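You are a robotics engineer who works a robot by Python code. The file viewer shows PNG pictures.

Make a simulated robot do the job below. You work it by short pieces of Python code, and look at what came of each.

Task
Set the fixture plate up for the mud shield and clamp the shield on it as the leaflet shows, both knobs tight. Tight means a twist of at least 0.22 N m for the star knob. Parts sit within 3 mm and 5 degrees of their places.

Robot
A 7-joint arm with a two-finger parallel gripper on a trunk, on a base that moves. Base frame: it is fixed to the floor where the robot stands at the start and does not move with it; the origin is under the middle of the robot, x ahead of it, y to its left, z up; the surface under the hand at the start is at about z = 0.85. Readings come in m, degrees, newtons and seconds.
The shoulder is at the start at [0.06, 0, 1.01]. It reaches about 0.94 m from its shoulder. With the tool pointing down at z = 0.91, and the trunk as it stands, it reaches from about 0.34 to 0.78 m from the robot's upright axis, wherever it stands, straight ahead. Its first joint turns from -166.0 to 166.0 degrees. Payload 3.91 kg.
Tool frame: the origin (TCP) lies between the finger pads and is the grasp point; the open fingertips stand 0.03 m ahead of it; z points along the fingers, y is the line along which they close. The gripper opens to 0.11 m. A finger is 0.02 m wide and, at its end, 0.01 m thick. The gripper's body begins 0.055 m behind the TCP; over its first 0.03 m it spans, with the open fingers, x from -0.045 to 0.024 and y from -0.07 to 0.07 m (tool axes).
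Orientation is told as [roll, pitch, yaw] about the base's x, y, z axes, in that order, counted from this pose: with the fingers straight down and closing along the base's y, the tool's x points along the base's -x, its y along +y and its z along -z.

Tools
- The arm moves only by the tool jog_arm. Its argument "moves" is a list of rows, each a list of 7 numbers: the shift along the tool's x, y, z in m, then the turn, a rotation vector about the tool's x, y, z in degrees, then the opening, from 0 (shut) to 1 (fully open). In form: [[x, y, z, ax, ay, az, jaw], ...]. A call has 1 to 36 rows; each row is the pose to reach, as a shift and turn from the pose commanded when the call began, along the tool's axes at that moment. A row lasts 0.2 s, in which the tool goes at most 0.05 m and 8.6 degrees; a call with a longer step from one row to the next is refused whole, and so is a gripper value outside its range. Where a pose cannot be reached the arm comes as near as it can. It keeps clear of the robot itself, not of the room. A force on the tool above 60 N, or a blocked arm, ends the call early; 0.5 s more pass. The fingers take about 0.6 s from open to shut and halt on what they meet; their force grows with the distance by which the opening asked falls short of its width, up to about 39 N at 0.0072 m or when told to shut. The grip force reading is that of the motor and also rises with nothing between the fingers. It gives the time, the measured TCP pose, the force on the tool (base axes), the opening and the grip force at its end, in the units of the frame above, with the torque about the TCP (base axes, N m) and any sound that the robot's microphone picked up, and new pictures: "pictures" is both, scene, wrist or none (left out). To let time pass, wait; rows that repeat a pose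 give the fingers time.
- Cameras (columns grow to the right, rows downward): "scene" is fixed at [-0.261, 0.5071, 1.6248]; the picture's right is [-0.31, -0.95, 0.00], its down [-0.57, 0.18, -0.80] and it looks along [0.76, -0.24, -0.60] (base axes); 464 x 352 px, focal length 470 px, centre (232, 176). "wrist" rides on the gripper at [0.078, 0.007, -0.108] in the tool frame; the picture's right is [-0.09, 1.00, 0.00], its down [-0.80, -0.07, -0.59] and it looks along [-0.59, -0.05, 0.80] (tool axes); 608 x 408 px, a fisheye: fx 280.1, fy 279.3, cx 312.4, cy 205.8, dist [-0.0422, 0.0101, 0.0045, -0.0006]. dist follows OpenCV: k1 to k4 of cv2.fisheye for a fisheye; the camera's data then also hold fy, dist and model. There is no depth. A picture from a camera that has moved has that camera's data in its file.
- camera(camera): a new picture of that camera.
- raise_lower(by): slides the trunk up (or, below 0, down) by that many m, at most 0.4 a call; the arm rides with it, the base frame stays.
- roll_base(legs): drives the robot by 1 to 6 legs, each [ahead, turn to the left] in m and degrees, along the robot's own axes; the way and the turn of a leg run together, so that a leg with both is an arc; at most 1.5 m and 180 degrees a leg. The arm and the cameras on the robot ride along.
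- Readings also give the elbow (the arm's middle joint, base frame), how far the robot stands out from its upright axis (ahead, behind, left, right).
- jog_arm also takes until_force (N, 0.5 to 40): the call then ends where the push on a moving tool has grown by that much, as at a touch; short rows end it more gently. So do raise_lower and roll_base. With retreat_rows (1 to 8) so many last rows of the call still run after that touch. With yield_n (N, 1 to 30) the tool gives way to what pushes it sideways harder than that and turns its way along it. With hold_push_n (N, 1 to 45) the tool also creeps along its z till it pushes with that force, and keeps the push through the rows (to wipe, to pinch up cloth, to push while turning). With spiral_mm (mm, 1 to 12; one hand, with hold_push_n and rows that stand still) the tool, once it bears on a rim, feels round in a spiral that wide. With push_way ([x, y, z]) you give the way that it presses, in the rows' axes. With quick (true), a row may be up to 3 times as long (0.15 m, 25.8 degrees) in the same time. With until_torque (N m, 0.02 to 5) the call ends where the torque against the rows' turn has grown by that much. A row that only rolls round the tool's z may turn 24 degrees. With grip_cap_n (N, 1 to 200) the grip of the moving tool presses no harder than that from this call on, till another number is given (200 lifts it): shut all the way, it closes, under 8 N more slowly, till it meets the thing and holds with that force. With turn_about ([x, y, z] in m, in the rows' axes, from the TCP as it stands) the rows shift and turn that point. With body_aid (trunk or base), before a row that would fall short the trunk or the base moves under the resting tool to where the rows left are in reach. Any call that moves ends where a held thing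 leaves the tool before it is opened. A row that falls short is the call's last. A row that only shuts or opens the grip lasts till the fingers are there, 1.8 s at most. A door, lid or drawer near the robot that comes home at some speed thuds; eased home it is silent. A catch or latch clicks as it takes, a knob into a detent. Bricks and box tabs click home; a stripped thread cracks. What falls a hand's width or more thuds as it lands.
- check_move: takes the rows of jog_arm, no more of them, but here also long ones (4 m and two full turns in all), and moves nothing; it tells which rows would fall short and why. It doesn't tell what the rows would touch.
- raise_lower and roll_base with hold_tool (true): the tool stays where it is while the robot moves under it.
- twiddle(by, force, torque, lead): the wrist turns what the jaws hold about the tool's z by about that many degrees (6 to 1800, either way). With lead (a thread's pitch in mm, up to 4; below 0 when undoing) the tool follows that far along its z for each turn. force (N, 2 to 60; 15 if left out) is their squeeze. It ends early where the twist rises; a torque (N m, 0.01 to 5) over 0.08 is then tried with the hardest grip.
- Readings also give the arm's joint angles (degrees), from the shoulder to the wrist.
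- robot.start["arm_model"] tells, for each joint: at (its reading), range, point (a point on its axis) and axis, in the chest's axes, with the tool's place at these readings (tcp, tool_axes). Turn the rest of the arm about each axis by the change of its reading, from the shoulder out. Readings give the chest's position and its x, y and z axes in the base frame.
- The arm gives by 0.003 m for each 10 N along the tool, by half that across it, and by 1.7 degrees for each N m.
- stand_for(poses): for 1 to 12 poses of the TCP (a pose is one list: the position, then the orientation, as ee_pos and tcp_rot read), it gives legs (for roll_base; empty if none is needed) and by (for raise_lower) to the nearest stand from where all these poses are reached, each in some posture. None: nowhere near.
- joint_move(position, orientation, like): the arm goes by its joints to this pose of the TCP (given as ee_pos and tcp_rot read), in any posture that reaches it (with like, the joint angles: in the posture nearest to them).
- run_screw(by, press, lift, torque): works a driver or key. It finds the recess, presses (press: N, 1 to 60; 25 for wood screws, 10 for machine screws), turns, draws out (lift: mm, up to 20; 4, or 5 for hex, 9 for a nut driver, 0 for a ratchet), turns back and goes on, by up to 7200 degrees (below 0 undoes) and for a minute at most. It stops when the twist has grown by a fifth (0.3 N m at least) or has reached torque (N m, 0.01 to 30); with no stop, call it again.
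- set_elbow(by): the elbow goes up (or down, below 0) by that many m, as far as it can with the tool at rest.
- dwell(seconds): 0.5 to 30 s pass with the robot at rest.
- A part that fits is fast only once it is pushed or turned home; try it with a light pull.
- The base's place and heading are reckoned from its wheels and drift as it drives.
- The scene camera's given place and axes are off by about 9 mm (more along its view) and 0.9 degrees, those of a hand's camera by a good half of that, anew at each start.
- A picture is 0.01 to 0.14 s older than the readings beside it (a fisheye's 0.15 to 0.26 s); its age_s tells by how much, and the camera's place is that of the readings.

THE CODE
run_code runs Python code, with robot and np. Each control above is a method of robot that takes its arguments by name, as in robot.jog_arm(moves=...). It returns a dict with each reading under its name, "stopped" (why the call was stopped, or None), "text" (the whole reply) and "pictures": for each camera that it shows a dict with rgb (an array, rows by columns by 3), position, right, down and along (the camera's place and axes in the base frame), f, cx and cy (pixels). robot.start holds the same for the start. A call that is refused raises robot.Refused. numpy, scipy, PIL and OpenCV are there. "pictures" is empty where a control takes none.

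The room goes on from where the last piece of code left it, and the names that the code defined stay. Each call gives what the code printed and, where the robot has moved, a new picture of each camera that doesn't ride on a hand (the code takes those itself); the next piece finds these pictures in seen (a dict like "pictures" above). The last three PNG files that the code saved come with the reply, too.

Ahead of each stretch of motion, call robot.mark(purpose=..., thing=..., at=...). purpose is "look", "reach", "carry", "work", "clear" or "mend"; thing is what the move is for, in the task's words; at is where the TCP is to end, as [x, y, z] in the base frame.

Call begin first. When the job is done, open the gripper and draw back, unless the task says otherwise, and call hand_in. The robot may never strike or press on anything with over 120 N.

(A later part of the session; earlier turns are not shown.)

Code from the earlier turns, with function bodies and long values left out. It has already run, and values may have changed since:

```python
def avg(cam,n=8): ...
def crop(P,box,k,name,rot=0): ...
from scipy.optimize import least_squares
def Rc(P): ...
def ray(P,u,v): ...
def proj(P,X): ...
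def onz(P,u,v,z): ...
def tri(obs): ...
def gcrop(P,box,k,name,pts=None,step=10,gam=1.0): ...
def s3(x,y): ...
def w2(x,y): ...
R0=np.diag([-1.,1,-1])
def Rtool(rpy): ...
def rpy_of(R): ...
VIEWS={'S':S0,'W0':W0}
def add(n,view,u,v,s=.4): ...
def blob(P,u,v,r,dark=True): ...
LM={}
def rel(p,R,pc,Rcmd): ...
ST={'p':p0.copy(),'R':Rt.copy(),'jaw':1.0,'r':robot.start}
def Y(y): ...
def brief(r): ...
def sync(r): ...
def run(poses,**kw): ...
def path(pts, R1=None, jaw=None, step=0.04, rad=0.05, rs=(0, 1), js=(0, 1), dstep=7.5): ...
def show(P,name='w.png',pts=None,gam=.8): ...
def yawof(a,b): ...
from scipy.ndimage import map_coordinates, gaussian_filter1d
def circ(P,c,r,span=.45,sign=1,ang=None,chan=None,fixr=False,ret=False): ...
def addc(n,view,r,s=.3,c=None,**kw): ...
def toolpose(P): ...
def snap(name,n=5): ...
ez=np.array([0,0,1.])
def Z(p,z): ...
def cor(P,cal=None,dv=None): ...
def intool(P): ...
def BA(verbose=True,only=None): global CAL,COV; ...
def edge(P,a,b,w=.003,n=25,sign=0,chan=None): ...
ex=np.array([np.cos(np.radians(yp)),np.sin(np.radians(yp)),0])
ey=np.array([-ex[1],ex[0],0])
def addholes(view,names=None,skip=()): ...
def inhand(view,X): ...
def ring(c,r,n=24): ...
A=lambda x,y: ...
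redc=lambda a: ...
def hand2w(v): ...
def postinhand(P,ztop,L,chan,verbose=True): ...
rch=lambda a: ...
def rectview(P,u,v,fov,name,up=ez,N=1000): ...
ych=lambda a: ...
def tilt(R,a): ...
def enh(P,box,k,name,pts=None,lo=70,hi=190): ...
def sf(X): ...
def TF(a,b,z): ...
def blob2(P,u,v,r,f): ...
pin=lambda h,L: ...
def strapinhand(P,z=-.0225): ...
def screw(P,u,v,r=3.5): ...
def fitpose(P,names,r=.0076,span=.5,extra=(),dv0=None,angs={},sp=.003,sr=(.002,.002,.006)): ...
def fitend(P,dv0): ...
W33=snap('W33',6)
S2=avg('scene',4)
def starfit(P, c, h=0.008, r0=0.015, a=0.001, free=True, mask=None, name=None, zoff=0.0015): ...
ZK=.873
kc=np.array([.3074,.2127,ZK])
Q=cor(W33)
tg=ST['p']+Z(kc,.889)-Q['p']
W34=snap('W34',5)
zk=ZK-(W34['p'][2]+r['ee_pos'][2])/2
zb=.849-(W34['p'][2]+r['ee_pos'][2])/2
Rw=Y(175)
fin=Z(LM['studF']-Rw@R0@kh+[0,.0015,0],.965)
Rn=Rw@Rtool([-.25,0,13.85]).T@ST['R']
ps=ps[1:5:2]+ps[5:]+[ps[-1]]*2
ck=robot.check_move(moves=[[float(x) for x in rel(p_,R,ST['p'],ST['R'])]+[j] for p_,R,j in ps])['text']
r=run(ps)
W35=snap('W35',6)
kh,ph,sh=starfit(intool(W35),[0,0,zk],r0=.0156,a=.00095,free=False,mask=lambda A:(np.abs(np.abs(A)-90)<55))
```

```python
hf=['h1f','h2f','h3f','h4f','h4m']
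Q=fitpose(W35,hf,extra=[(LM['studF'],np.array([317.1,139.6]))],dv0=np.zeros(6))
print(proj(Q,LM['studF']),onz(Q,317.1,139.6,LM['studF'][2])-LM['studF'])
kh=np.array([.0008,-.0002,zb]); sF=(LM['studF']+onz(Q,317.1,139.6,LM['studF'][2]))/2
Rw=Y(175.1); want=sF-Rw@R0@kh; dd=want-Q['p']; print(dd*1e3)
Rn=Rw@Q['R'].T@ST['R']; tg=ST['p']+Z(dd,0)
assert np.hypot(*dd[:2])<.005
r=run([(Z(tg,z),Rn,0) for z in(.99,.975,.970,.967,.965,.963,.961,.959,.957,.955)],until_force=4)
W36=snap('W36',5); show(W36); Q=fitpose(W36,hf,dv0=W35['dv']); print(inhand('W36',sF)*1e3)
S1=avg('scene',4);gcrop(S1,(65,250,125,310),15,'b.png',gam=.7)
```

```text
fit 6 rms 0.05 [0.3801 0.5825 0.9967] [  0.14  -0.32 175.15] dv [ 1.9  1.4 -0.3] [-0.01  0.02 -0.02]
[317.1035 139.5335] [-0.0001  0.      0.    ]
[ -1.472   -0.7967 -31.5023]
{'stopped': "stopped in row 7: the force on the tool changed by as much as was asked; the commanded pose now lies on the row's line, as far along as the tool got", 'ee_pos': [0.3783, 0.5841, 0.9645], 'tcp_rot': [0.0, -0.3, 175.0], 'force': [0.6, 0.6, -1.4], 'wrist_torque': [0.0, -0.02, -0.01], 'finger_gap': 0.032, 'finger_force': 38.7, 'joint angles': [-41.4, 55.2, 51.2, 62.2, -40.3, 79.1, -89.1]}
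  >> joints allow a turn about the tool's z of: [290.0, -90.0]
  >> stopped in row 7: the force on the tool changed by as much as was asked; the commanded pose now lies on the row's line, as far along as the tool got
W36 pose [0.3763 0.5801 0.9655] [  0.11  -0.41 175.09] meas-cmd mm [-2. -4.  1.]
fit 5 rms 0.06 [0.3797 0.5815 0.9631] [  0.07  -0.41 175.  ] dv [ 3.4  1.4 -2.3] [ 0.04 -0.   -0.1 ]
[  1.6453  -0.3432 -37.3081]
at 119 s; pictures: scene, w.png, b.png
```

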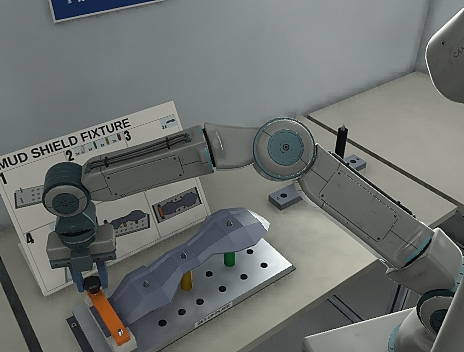

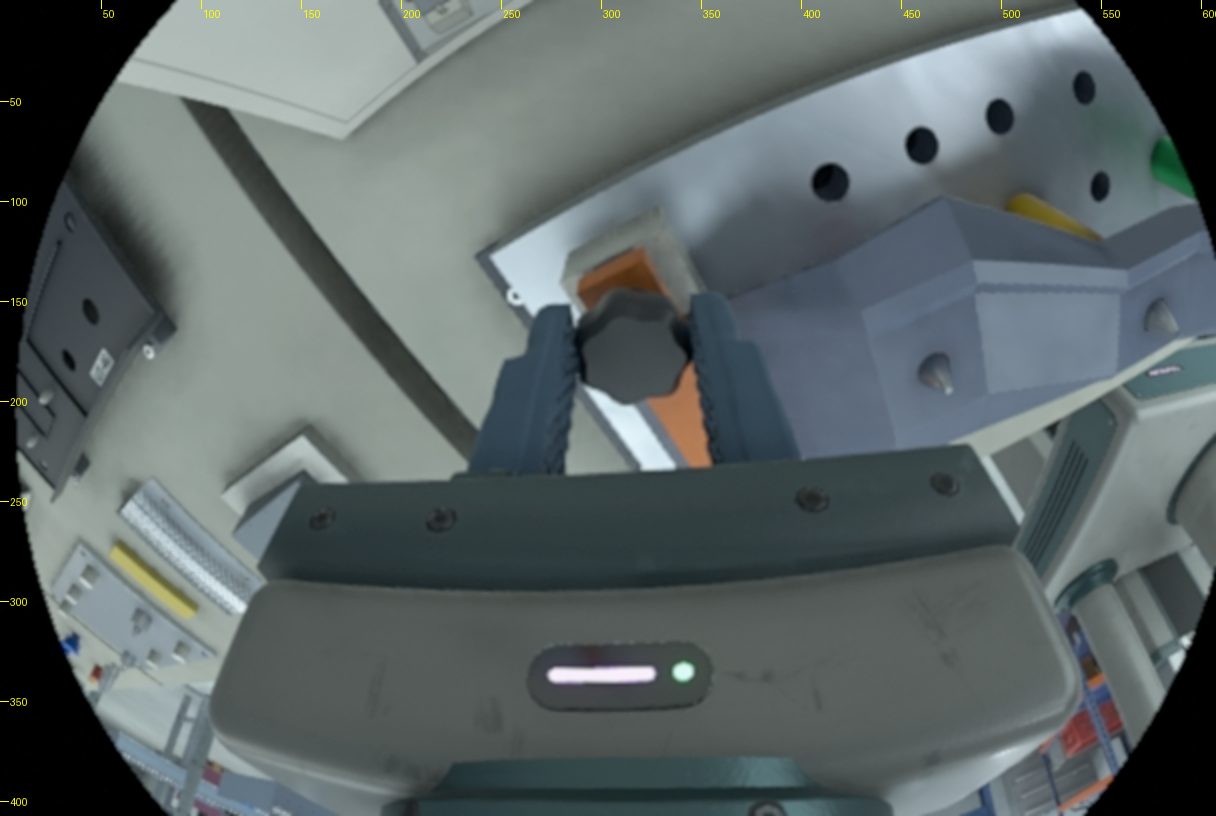

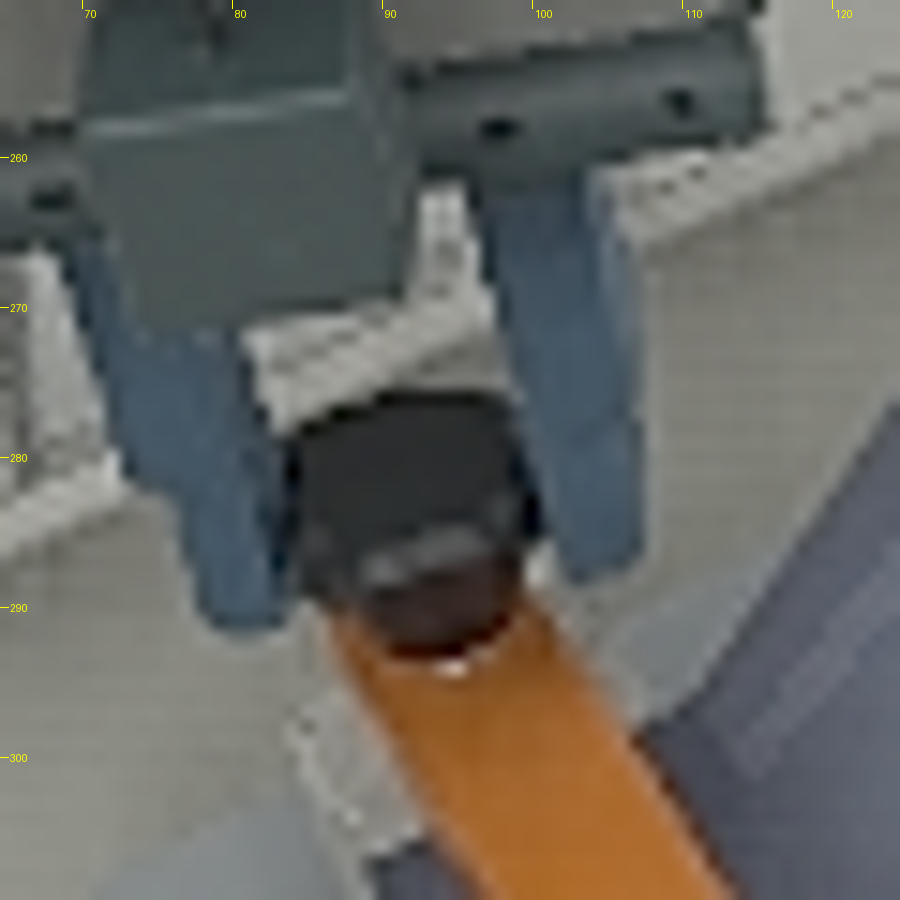

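```python
robot.mark(purpose='work',thing='star knob',at=Z(ST['p'],.956).tolist())
def turn(deg,jaw=0,dz=0,shift=(0,0),rate=20,**kw):
    n=int(np.ceil(abs(deg)/rate+1)); w=np.ones(n); w[0]=w[-1]=.5; t=np.cumsum(w)/w.sum()
    r=robot.jog_arm(moves=[[float(shift[0]),float(shift[1]),float(dz*x),0,0,float(deg*x),jaw] for x in t],**kw); sync(r); ST['jaw']=jaw; brief(r); return r
r=turn(280,shift=(-.0005,0),hold_push_n=4,turn_about=[-.0008,-.0002,0.],until_torque=.25)
W37=snap('W37',5); show(W37,pts=proj(cor(W37),np.array(list(LM.values()))))
starfit(intool(W37),[0,0,zk],r0=.0156,a=.00095,free=False,mask=lambda A:(np.abs(np.abs(A)-90)<55))
```

```text
{'stopped': None, 'ee_pos': [0.3784, 0.5847, 0.9601], 'tcp_rot': [0.0, 0.1, -105.3], 'force': [1.3, 1.5, 4.5], 'wrist_torque': [-0.11, -0.23, 0.06], 'finger_gap': 0.032, 'finger_force': 39.4, 'joint angles': [-69.6, 46.7, -8.8, 62.6, 6.8, 71.1, 166.6]}
  >> joints allow a turn about the tool's z of: [10.0, -360.0]
W37 pose [0.3794 0.5813 0.9621] [  -0.      0.1  -105.26] meas-cmd mm [ 1.  -3.4  2. ]
star [ 0.49 -1.26] phase 36.4 [15.6   0.95  8.  ] med 2.18
at 123 s; pictures: scene, w.png
```

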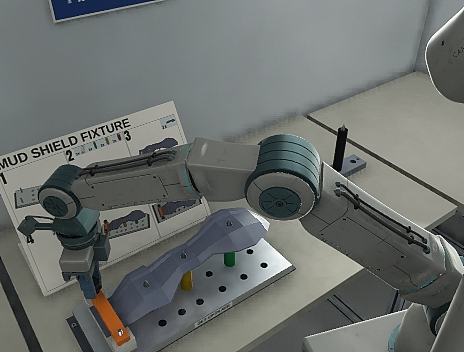

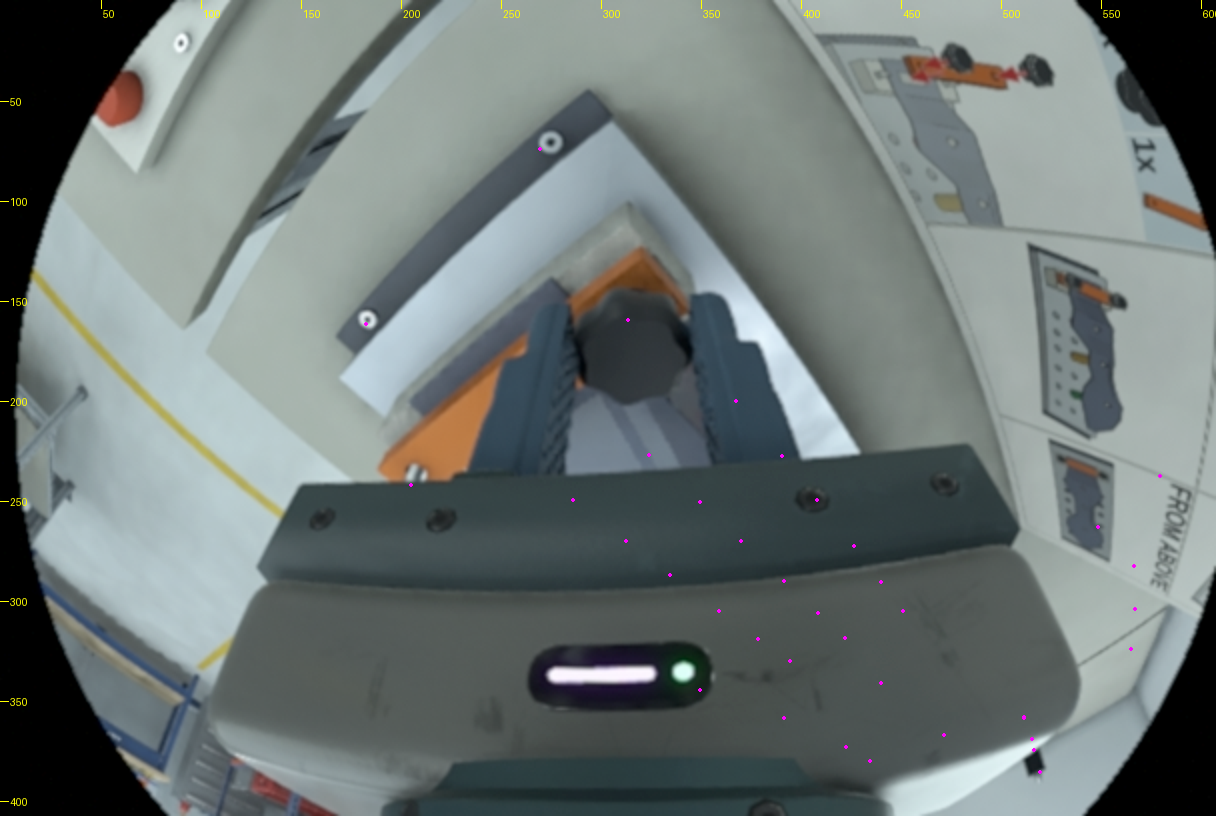

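```python
r=robot.jog_arm(moves=[[0,0,-z,0,0,0,0] for z in(.002,.004,.005)],until_force=12); sync(r); brief(r)
```

```text
{'stopped': None, 'ee_pos': [0.3784, 0.5848, 0.9601], 'tcp_rot': [0.0, 0.1, -105.3], 'force': [1.8, 0.9, -6.1], 'wrist_torque': [-0.03, -0.26, -0.02], 'finger_gap': 0.032, 'finger_force': 39.0, 'joint angles': [-69.6, 46.6, -8.9, 62.7, 6.8, 71.1, 166.6]}
  >> joints allow a turn about the tool's z of: [10.0, -360.0]
at 124 s; pictures: scene
```

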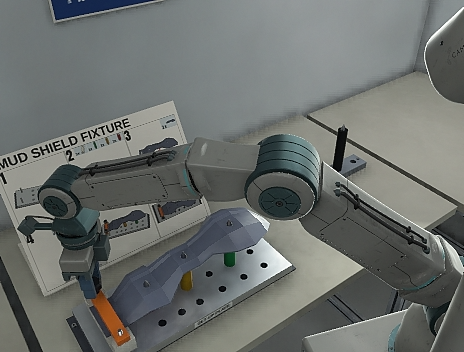

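```python
rows=[[0,0,.003,0,0,0,0],[0,0,.003,0,0,0,.38]]+[[0,0,.003,0,0,-a,.38] for a in(12,34,56,78,100,122,144,166,185,195)]
r=robot.jog_arm(moves=rows); sync(r); brief(r)
W38=snap('W38',5); show(W38,'a.png'); k38=starfit(intool(W38),[0,0,zk],r0=.0156,a=.00095,free=False,mask=lambda A:(np.abs(np.abs(A)-90)<65))
if np.hypot(*k38[0][:2])<.002:
    r=robot.twiddle(by=1800,lead=1.25); sync(r); brief(r)
    W39=snap('W39',5); show(W39); starfit(intool(W39),[0,0,zk],r0=.0156,a=.00095,free=False,mask=lambda A:(np.abs(np.abs(A)-90)<65))
S1=avg('scene',4);gcrop(S1,(65,260,150,352),12,'b.png',gam=.7)
```

```text
{'stopped': None, 'ee_pos': [0.3768, 0.5849, 0.9615], 'tcp_rot': [0.0, 0.1, 90.1], 'force': [-0.7, -0.9, 0.2], 'wrist_torque': [-0.02, -0.05, 0.03], 'finger_gap': 0.0421, 'finger_force': 0.1, 'joint angles': [-49.5, 49.7, 31.6, 62.7, -24.6, 73.8, -11.5]}
  >> joints allow a turn about the tool's z of: [210.0, -170.0]
W38 pose [0.3739 0.5845 0.9604] [ 0.16  0.14 90.13] meas-cmd mm [-2.9 -0.4 -1.1]
star [-1.18 -0.63] phase 49.0 [15.6   0.95  8.  ] med 0.23
{'stopped': 'it turns too hard, or the strokes slip, at about 0.33 N m', 'ee_pos': [0.3776, 0.5847, 0.9559], 'tcp_rot': [0.0, 1.1, 134.4], 'force': [1.3, 0.3, 0.0], 'wrist_torque': [0.0, 0.0, 0.0], 'finger_gap': 0.0507, 'finger_force': 0.0, 'joint angles': [-50.7, 49.8, 29.7, 62.7, -24.2, 73.6, -56.2]}
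  >> mean force: [0.12, -0.49, 0.18]
  >> fingers rolled: 1394.0
  >> strokes: 12
  >> stopped: it turns too hard, or the strokes slip, at about 0.33 N m
W39 pose [0.3757 0.583  0.9561] [  0.04   1.11 134.58] meas-cmd mm [-1.9 -1.7  0.2]
star [ 0.33 -0.3 ] phase 49.7 [15.6   0.95  8.  ] med 0.44
at 195 s; pictures: scene, a.png, w.png, b.png
```

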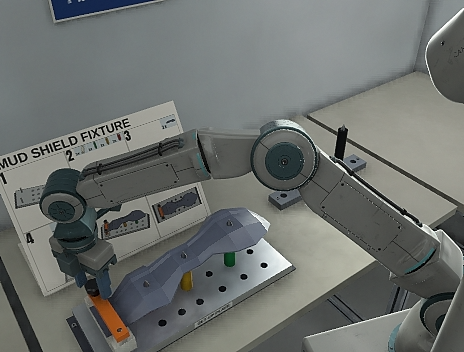

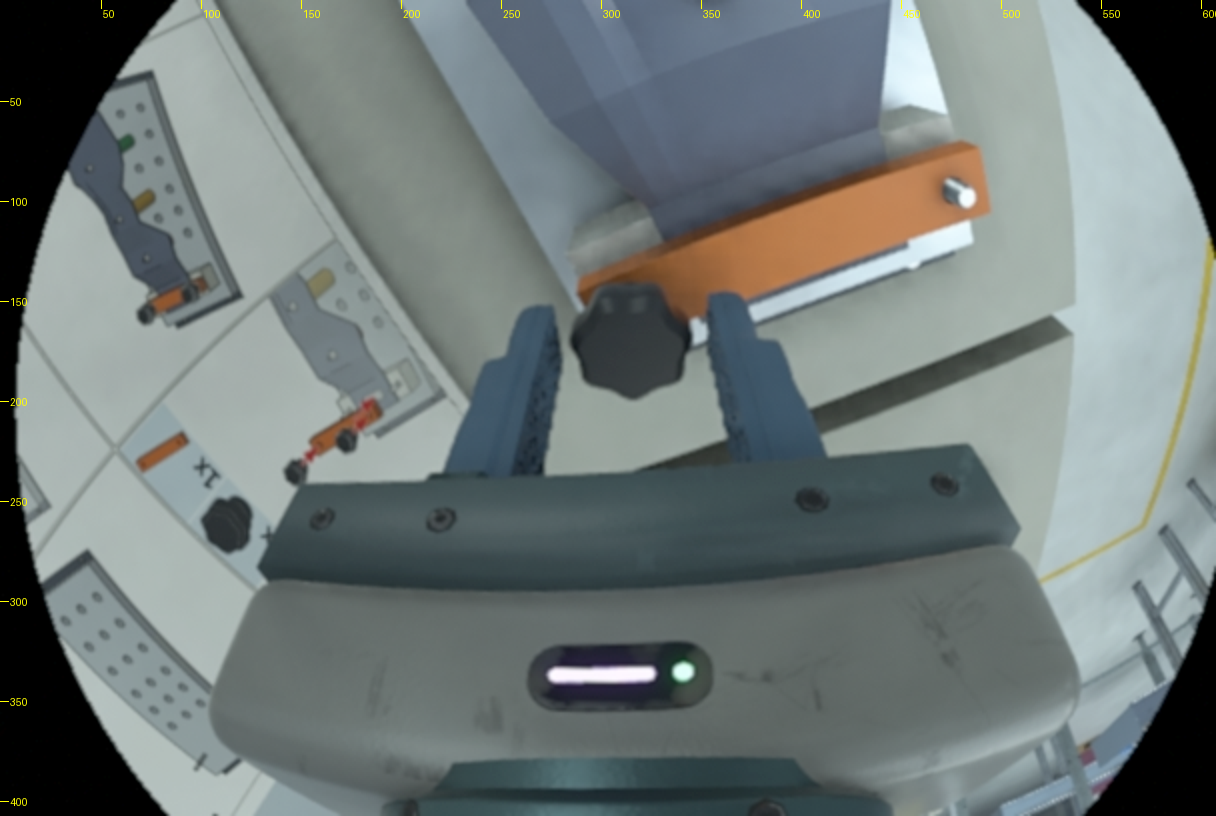

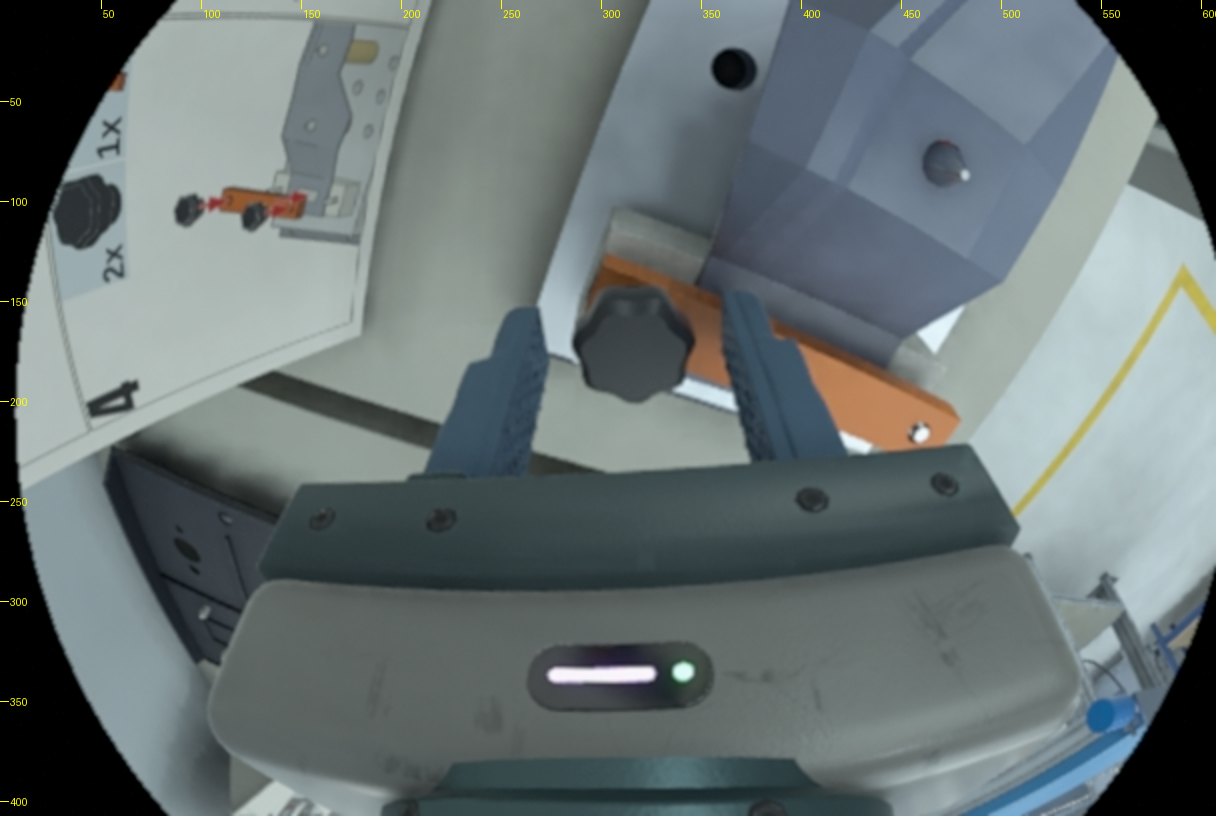

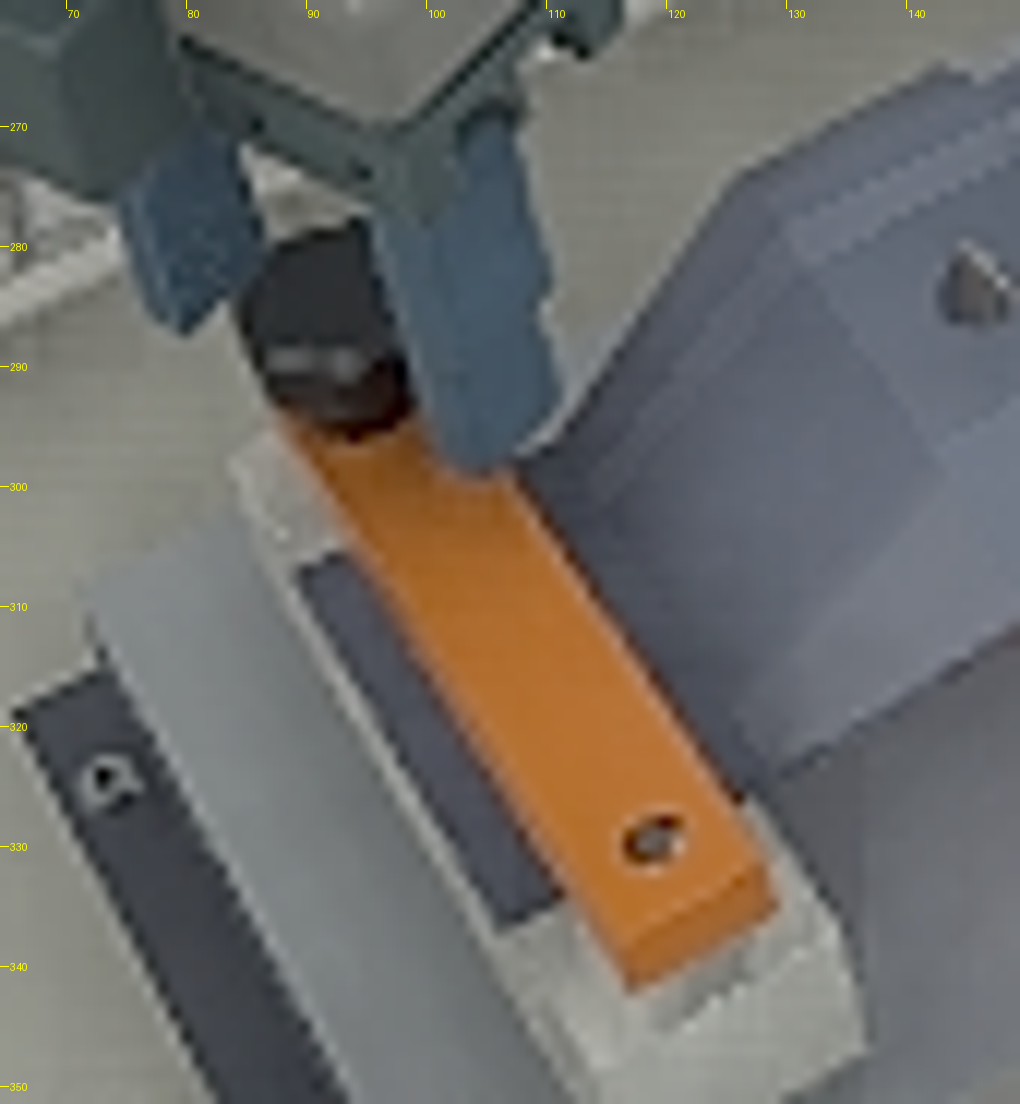

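```python
def strapz(P):
    # height of the strap's near end from its lower front edge in the scene picture, against the flat strap of S2
    out=[]
    for A in(S2,P):
        a=A['rgb'].astype(float); m=np.clip(((a[...,0]-a[...,2])/(a.sum(2)+1)-.12)/.2,0,1); out.append(m[337:352,118:127].sum(0).mean())
    X=Z(LM['studN']-.014*ex,.906); Q=cor(P); s=(proj(Q,X+ez*.001)-proj(Q,X)); e=proj(Q,X+ey*.001)-proj(Q,X); k=s[1]-s[0]*e[1]/e[0]
    return (out[1]-out[0])/k
print('strap end up mm',strapz(S1))
robot.mark(purpose='mend',thing='star knob',at=ST['p'].tolist())
y0=rpy_of(ST['R'])[2]
r=run([(ST['p'],Y(y0),ST['r']['finger_gap']/.11),(ST['p'],Y(y0),0)],grip_cap_n=200)
r=turn(-118,dz=-.0004)
S1=avg('scene',4);gcrop(S1,(65,260,150,352),12,'b.png',gam=.7); print('strap end up mm',strapz(S1))
W40=snap('W40',5); show(W40)
```

```text
strap end up mm 10.069792692572163
{'stopped': None, 'ee_pos': [0.3784, 0.5844, 0.9576], 'tcp_rot': [0.2, -0.1, 134.5], 'force': [-0.2, -0.8, 2.0], 'wrist_torque': [-0.03, -0.05, 0.04], 'finger_gap': 0.0323, 'finger_force': 38.9, 'joint angles': [-49.9, 49.6, 30.3, 63.1, -23.5, 72.9, -56.7]}
  >> joints allow a turn about the tool's z of: [260.0, -130.0]
{'stopped': None, 'ee_pos': [0.3783, 0.5843, 0.9579], 'tcp_rot': [0.0, 0.0, -107.8], 'force': [0.2, 2.7, 3.9], 'wrist_torque': [-0.03, 0.03, -0.06], 'finger_gap': 0.0323, 'finger_force': 38.8, 'joint angles': [-41.1, 55.5, 51.6, 63.3, -41.3, 78.2, -165.6]}
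  >> joints allow a turn about the tool's z of: [360.0, -10.0]
strap end up mm 10.151669110967315
W40 pose [0.3781 0.5794 0.9572] [  -0.09    0.14 -107.65] meas-cmd mm [-0.2 -4.9 -0.7]
at 198 s; pictures: scene, b.png, w.png
```

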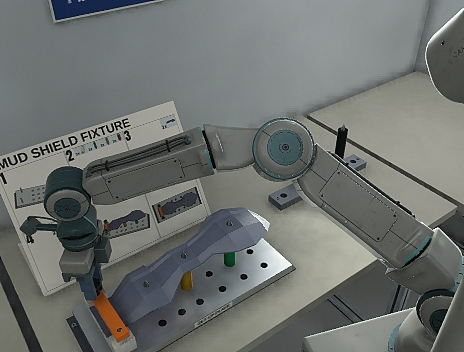

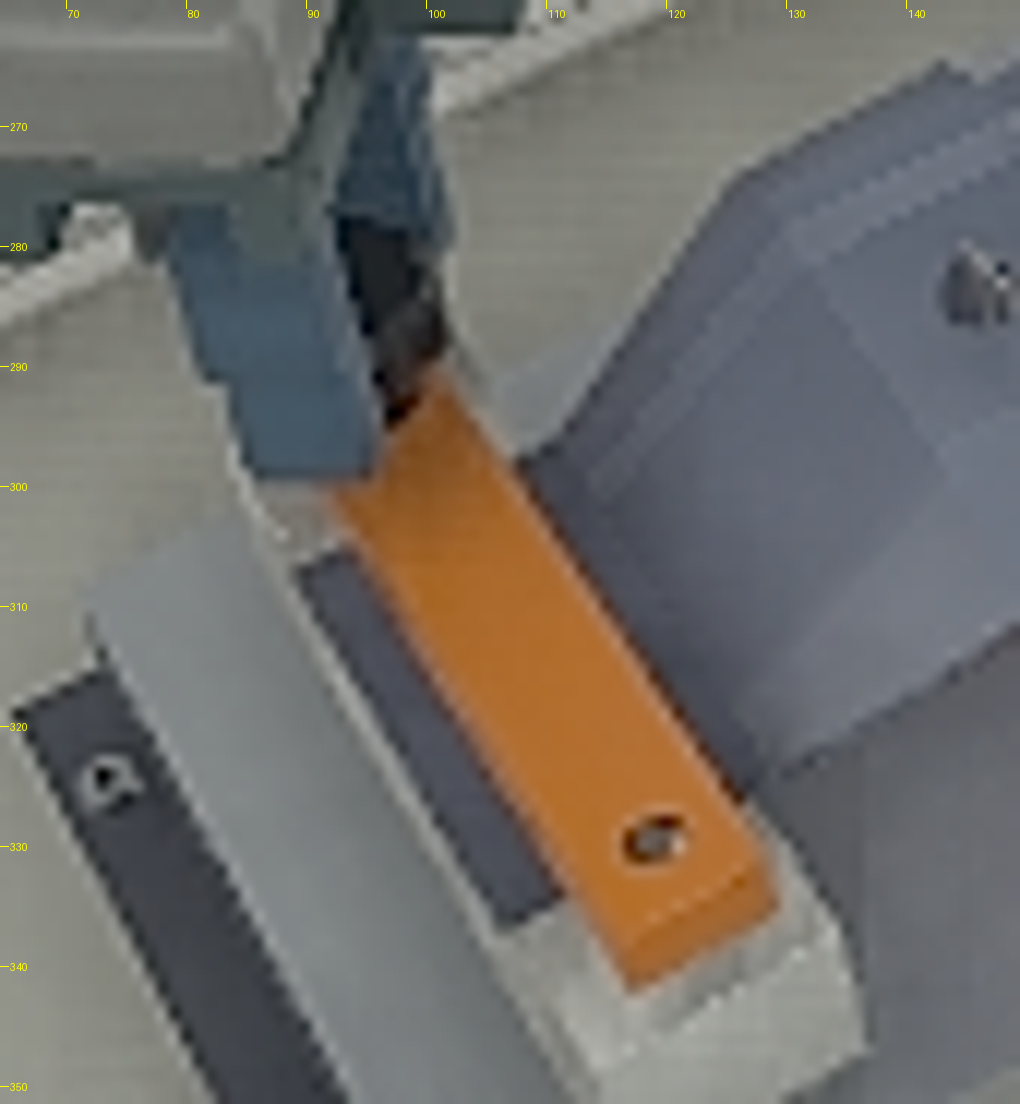

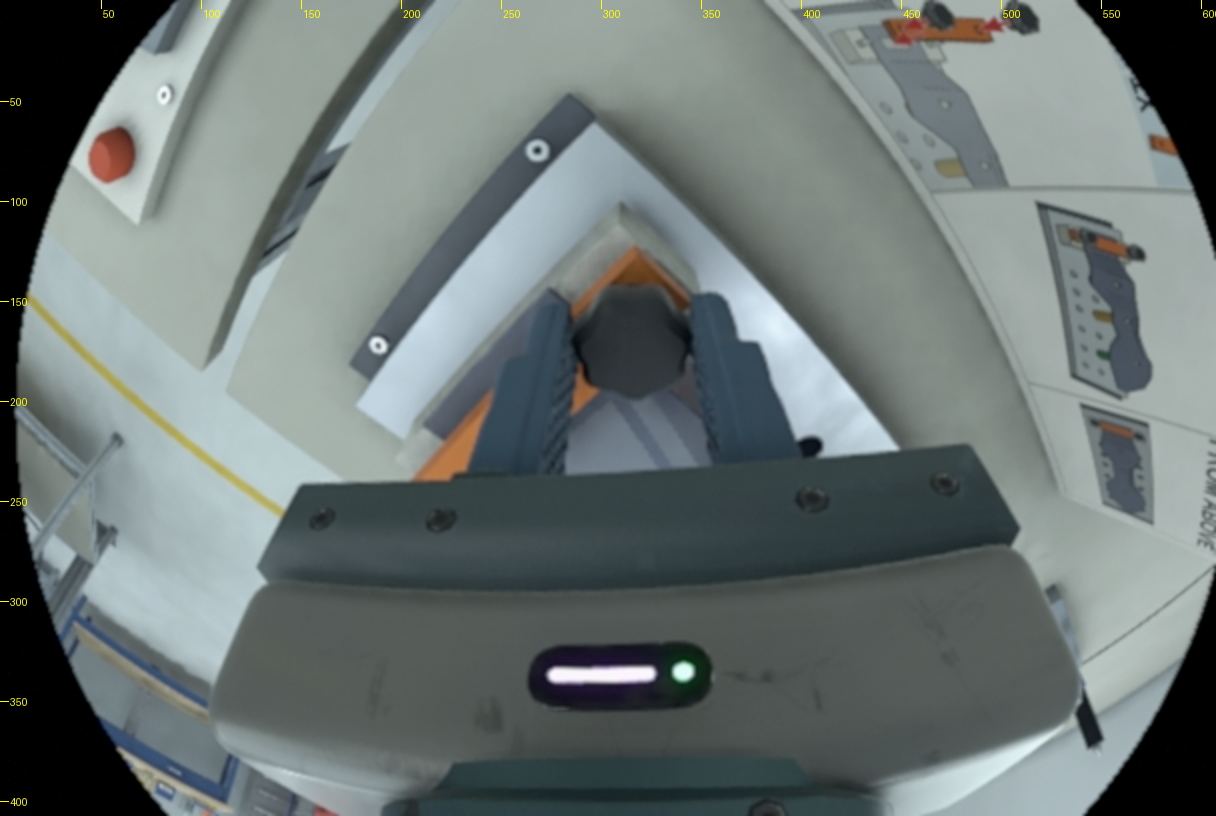

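```python
def regrip(deg,dz=0,shift=(0,0)):
    n=int(np.ceil(abs(deg)/22+1)); w=np.ones(n); w[0]=w[-1]=.5; t=np.cumsum(w)/w.sum(); sx_,sy_=map(float,shift)
    r=robot.jog_arm(moves=[[0,0,0,0,0,0,.39]]+[[sx_,sy_,float(dz),0,0,float(deg*x),.39] for x in t]+[[sx_,sy_,float(dz),0,0,float(deg),.39],[sx_,sy_,float(dz),0,0,float(deg),0]]); sync(r); ST['jaw']=0; brief(r); return r
r=regrip(330,dz=-.001)
if np.linalg.norm(r['force'])<15:
    r=turn(-240,dz=-.0009)
S1=avg('scene',4);gcrop(S1,(65,260,150,352),12,'b.png',gam=.7); print('strap end up mm',strapz(S1))
W41=snap('W41',5); show(W41)
```

```text
{'stopped': None, 'ee_pos': [0.3784, 0.5841, 0.9579], 'tcp_rot': [0.0, 0.2, -77.7], 'force': [1.7, -1.5, 1.0], 'wrist_torque': [-0.01, 0.01, 0.0], 'finger_gap': 0.0321, 'finger_force': 39.0, 'joint angles': [-72.9, 47.2, -15.4, 63.4, 12.1, 70.8, 135.9]}
  >> mean force: [0.2, -0.31, 0.26]
  >> joints allow a turn about the tool's z of: [40.0, -340.0]
{'stopped': None, 'ee_pos': [0.3778, 0.5822, 0.958], 'tcp_rot': [-0.2, 0.2, 162.6], 'force': [-0.1, -4.6, 0.8], 'wrist_torque': [0.06, -0.01, -0.06], 'finger_gap': 0.0321, 'finger_force': 38.8, 'joint angles': [-48.3, 50.3, 34.2, 63.2, -27.0, 73.7, -82.8]}
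  >> joints allow a turn about the tool's z of: [280.0, -100.0]
strap end up mm 9.843324198498408
W41 pose [0.3755 0.58   0.9576] [ -0.16   0.3  162.74] meas-cmd mm [-2.3 -2.2 -0.4]
at 207 s; pictures: scene, b.png, w.png
```

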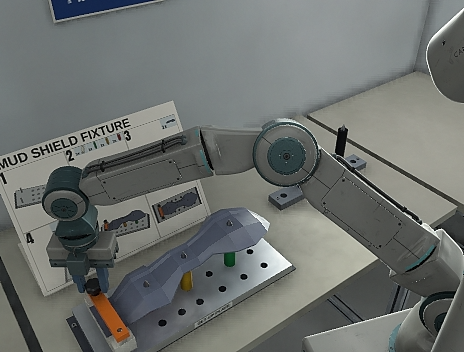

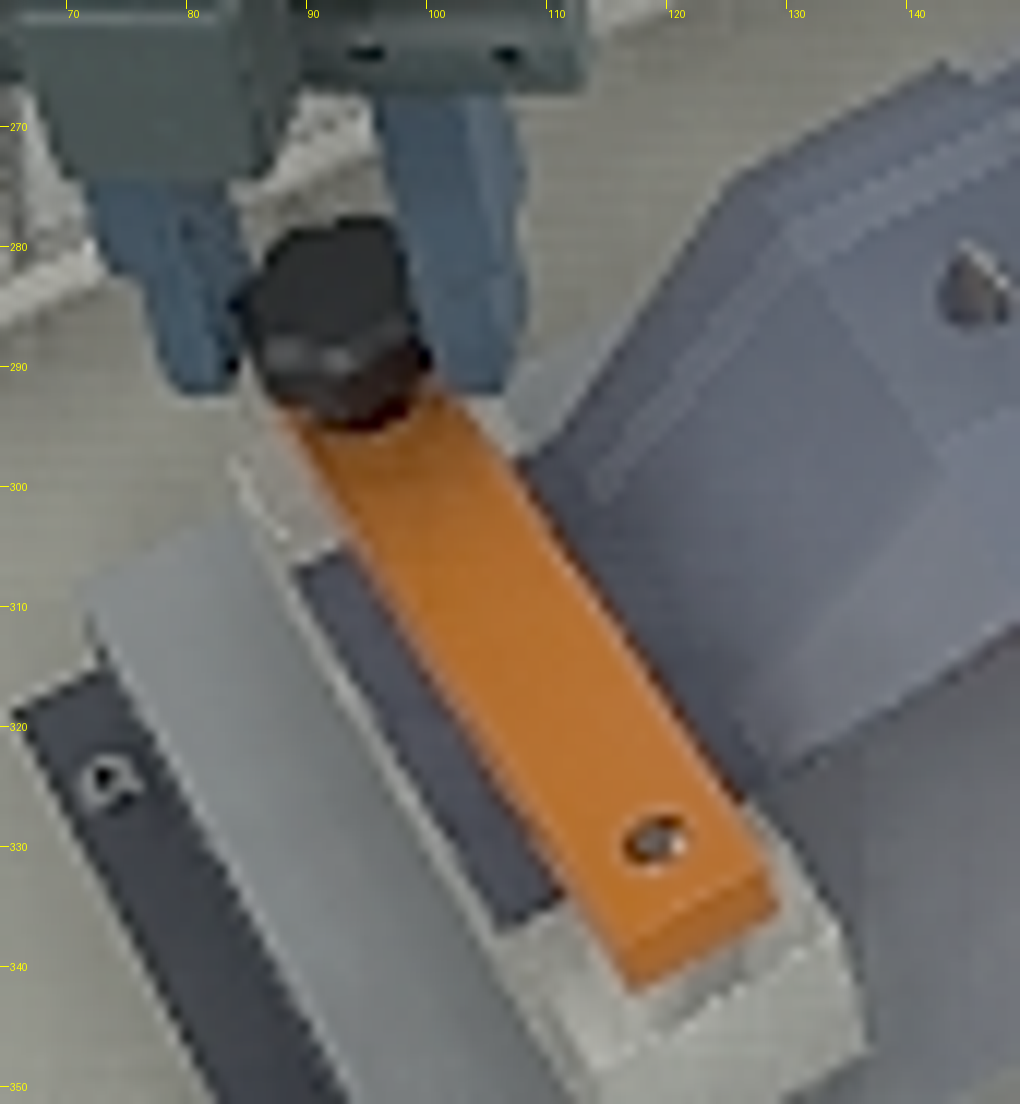

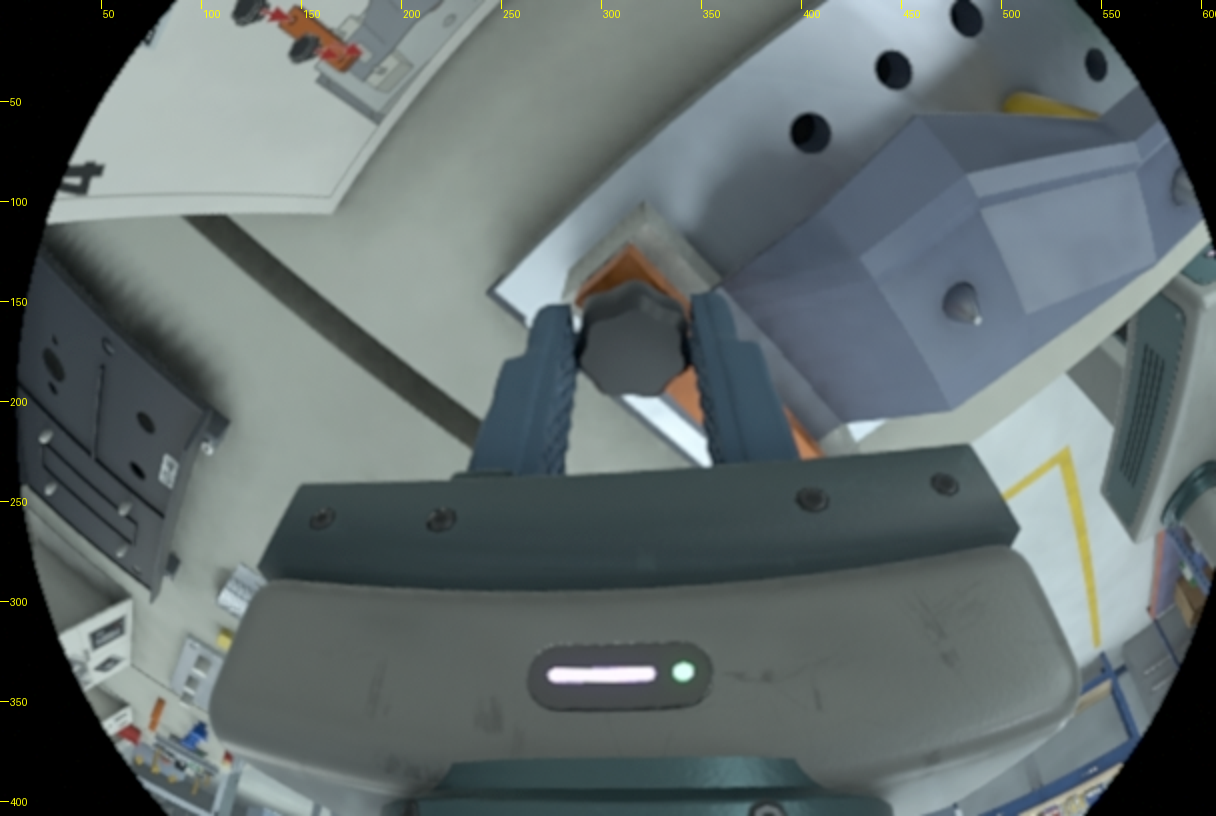

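```python
pp=LM['studN']+.026*ex+[0,.0015,0]
robot.mark(purpose='mend',thing='orange clamp strap',at=Z(pp,.947).tolist())
pz=ST['p'].copy(); r=run([(pz,ST['R'],.39)])
ps=path([Z(pz,.99),Z(pp,.99),Z(pp,.964)],Y(163),.39,step=.025,rad=.014)
ps=[(p,R,0 if np.linalg.norm((p-pz)[:2])>.02 else .39) for p,R,j in ps]
r=run(ps)
r=run([(Z(pp,z),ST['R'],0) for z in np.arange(.961,.932,-.003)],until_force=18)
S1=avg('scene',4);gcrop(S1,(65,260,150,352),12,'b.png',gam=.7); print('strap end up mm',strapz(S1))
W42=snap('W42',5); show(W42)
```

```text
{'stopped': None, 'ee_pos': [0.3778, 0.5826, 0.9577], 'tcp_rot': [-0.2, 0.2, 162.6], 'force': [-0.6, 1.3, 0.2], 'wrist_torque': [0.02, 0.0, 0.0], 'finger_gap': 0.0431, 'finger_force': 0.1, 'joint angles': [-48.2, 50.3, 34.2, 63.3, -26.9, 73.6, -82.9]}
  >> mean force: [0.07, -0.26, 0.28]
  >> joints allow a turn about the tool's z of: [280.0, -100.0]
{'stopped': None, 'ee_pos': [0.2958, 0.5574, 0.9655], 'tcp_rot': [0.2, -0.1, 162.7], 'force': [0.6, 0.5, 0.0], 'wrist_torque': [-0.01, 0.02, 0.04], 'finger_gap': 0.0, 'finger_force': 30.6, 'joint angles': [-49.3, 41.6, 35.9, 79.1, -24.8, 67.6, -74.7]}
  >> joints allow a turn about the tool's z of: [300.0, -110.0]
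{'stopped': "stopped in row 10: the force on the tool changed by as much as was asked; the commanded pose now lies on the row's line, as far along as the tool got", 'ee_pos': [0.2957, 0.5568, 0.9489], 'tcp_rot': [0.1, 0.0, 162.7], 'force': [0.6, -0.6, 3.5], 'wrist_torque': [0.06, -0.02, 0.02], 'finger_gap': 0.0, 'finger_force': 29.5, 'joint angles': [-49.5, 42.6, 35.4, 80.2, -25.5, 65.5, -74.3]}
  >> joints allow a turn about the tool's z of: [300.0, -110.0]
  >> stopped in row 10: the force on the tool changed by as much as was asked; the commanded pose now lies on the row's line, as far along as the tool got
strap end up mm -0.34892309327295123
W42 pose [0.2955 0.5539 0.95  ] [  0.3    0.11 162.71] meas-cmd mm [-0.2 -2.9  1.1]
at 213 s; pictures: scene, b.png, w.png
```

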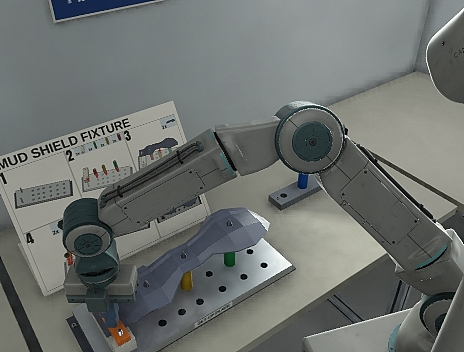

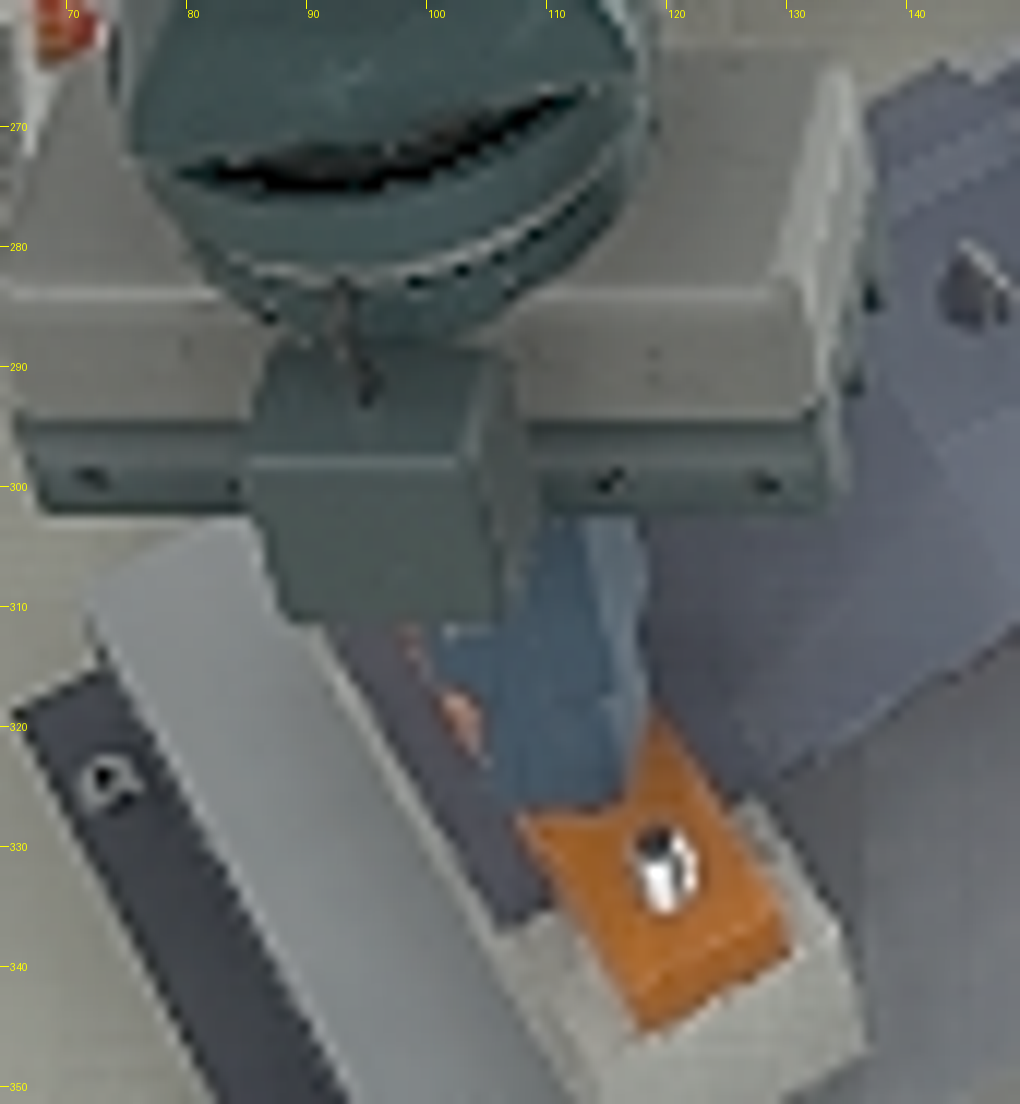

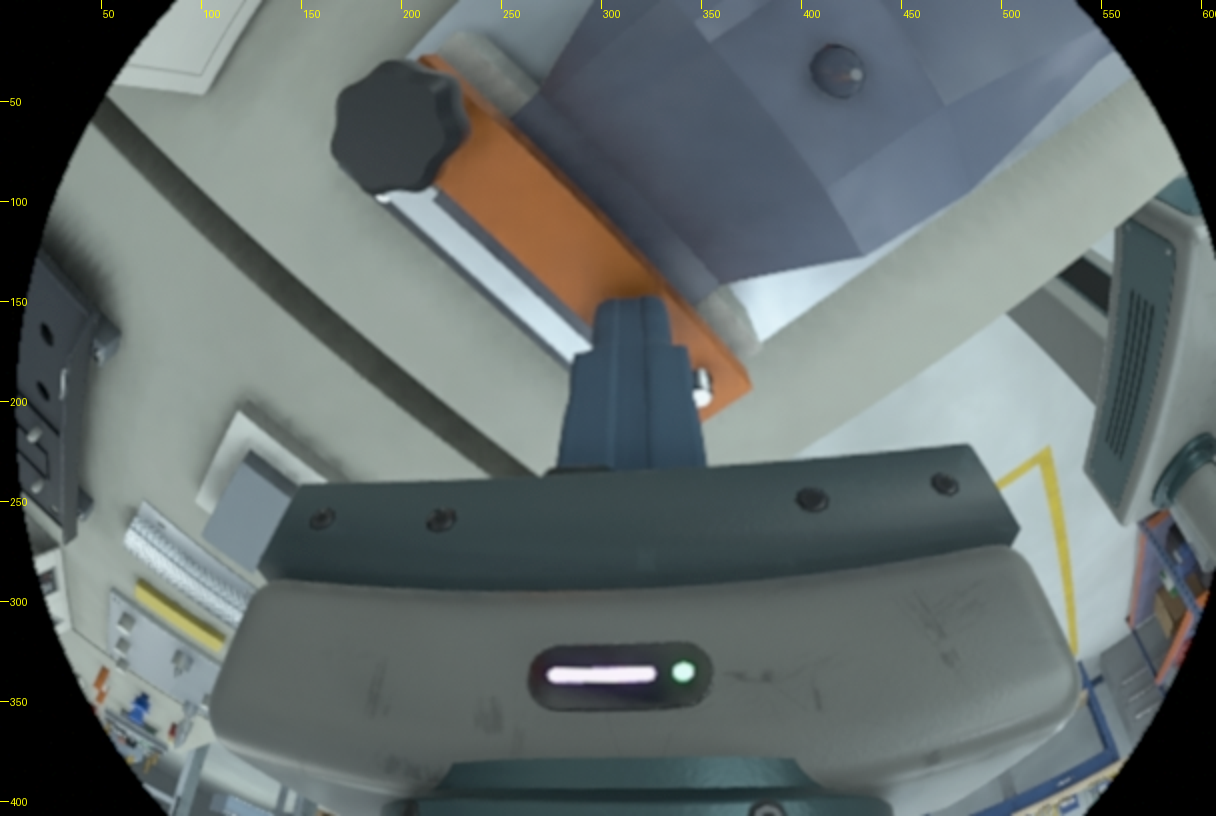

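```python
kA=np.array([.4277,-.0848,ZK]); pz=ST['p'].copy()
ps=path([Z(pz,1.05),Z(kA,1.04),Z(kA,.935)],Y(99.3),.52,step=.045,rad=.05,rs=(.1,.9))
ps=[(p,R,0 if i<3 else .52) for i,(p,R,j) in enumerate(ps)]; ps+=[ps[-1]]
ck=robot.check_move(moves=[[float(x) for x in rel(p_,R,ST['p'],ST['R'])]+[j] for p_,R,j in ps+[(Z(kA,.886),Y(99.3),.52)]])['text']; print(len(ps),ck)
assert 'every' in ck
robot.mark(purpose='reach',thing='second star knob',at=Z(kA,.889).tolist())
r=run(ps)
W43=snap('W43',6); show(W43,pts=proj(cor(W43),np.array(list(LM.values()))))
kc,ph,sh=starfit(W43,kA,name='a.png'); print(inhand('W43',kc)*1e3)
S3=avg('scene',4); gcrop(S3,(65,195,300,352),6,'b.png'); print('strap end up mm',strapz(S3))
```

```text
22 every row is in reach
{'stopped': None, 'ee_pos': [0.4306, -0.0839, 0.9357], 'tcp_rot': [0.6, -0.2, 99.6], 'force': [0.6, -0.4, 0.0], 'wrist_torque': [0.01, 0.0, -0.01], 'finger_gap': 0.057, 'finger_force': 0.0, 'joint angles': [11.5, 7.0, -3.2, 133.0, 0.6, 40.6, -114.9]}
  >> joints allow a turn about the tool's z of: [290.0, -60.0]
W43 pose [ 0.4283 -0.0854  0.9347] [ 0.47 -0.22 99.74] meas-cmd mm [ 0.6 -0.6 -0.3]
star [425.82 -84.25] phase 35.0 [15.68  0.96  8.91] med 0.12
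[  1.2678   1.7224 -61.6839]
strap end up mm -0.28720434538630546
at 218 s; pictures: scene, w.png, a.png, b.png
```

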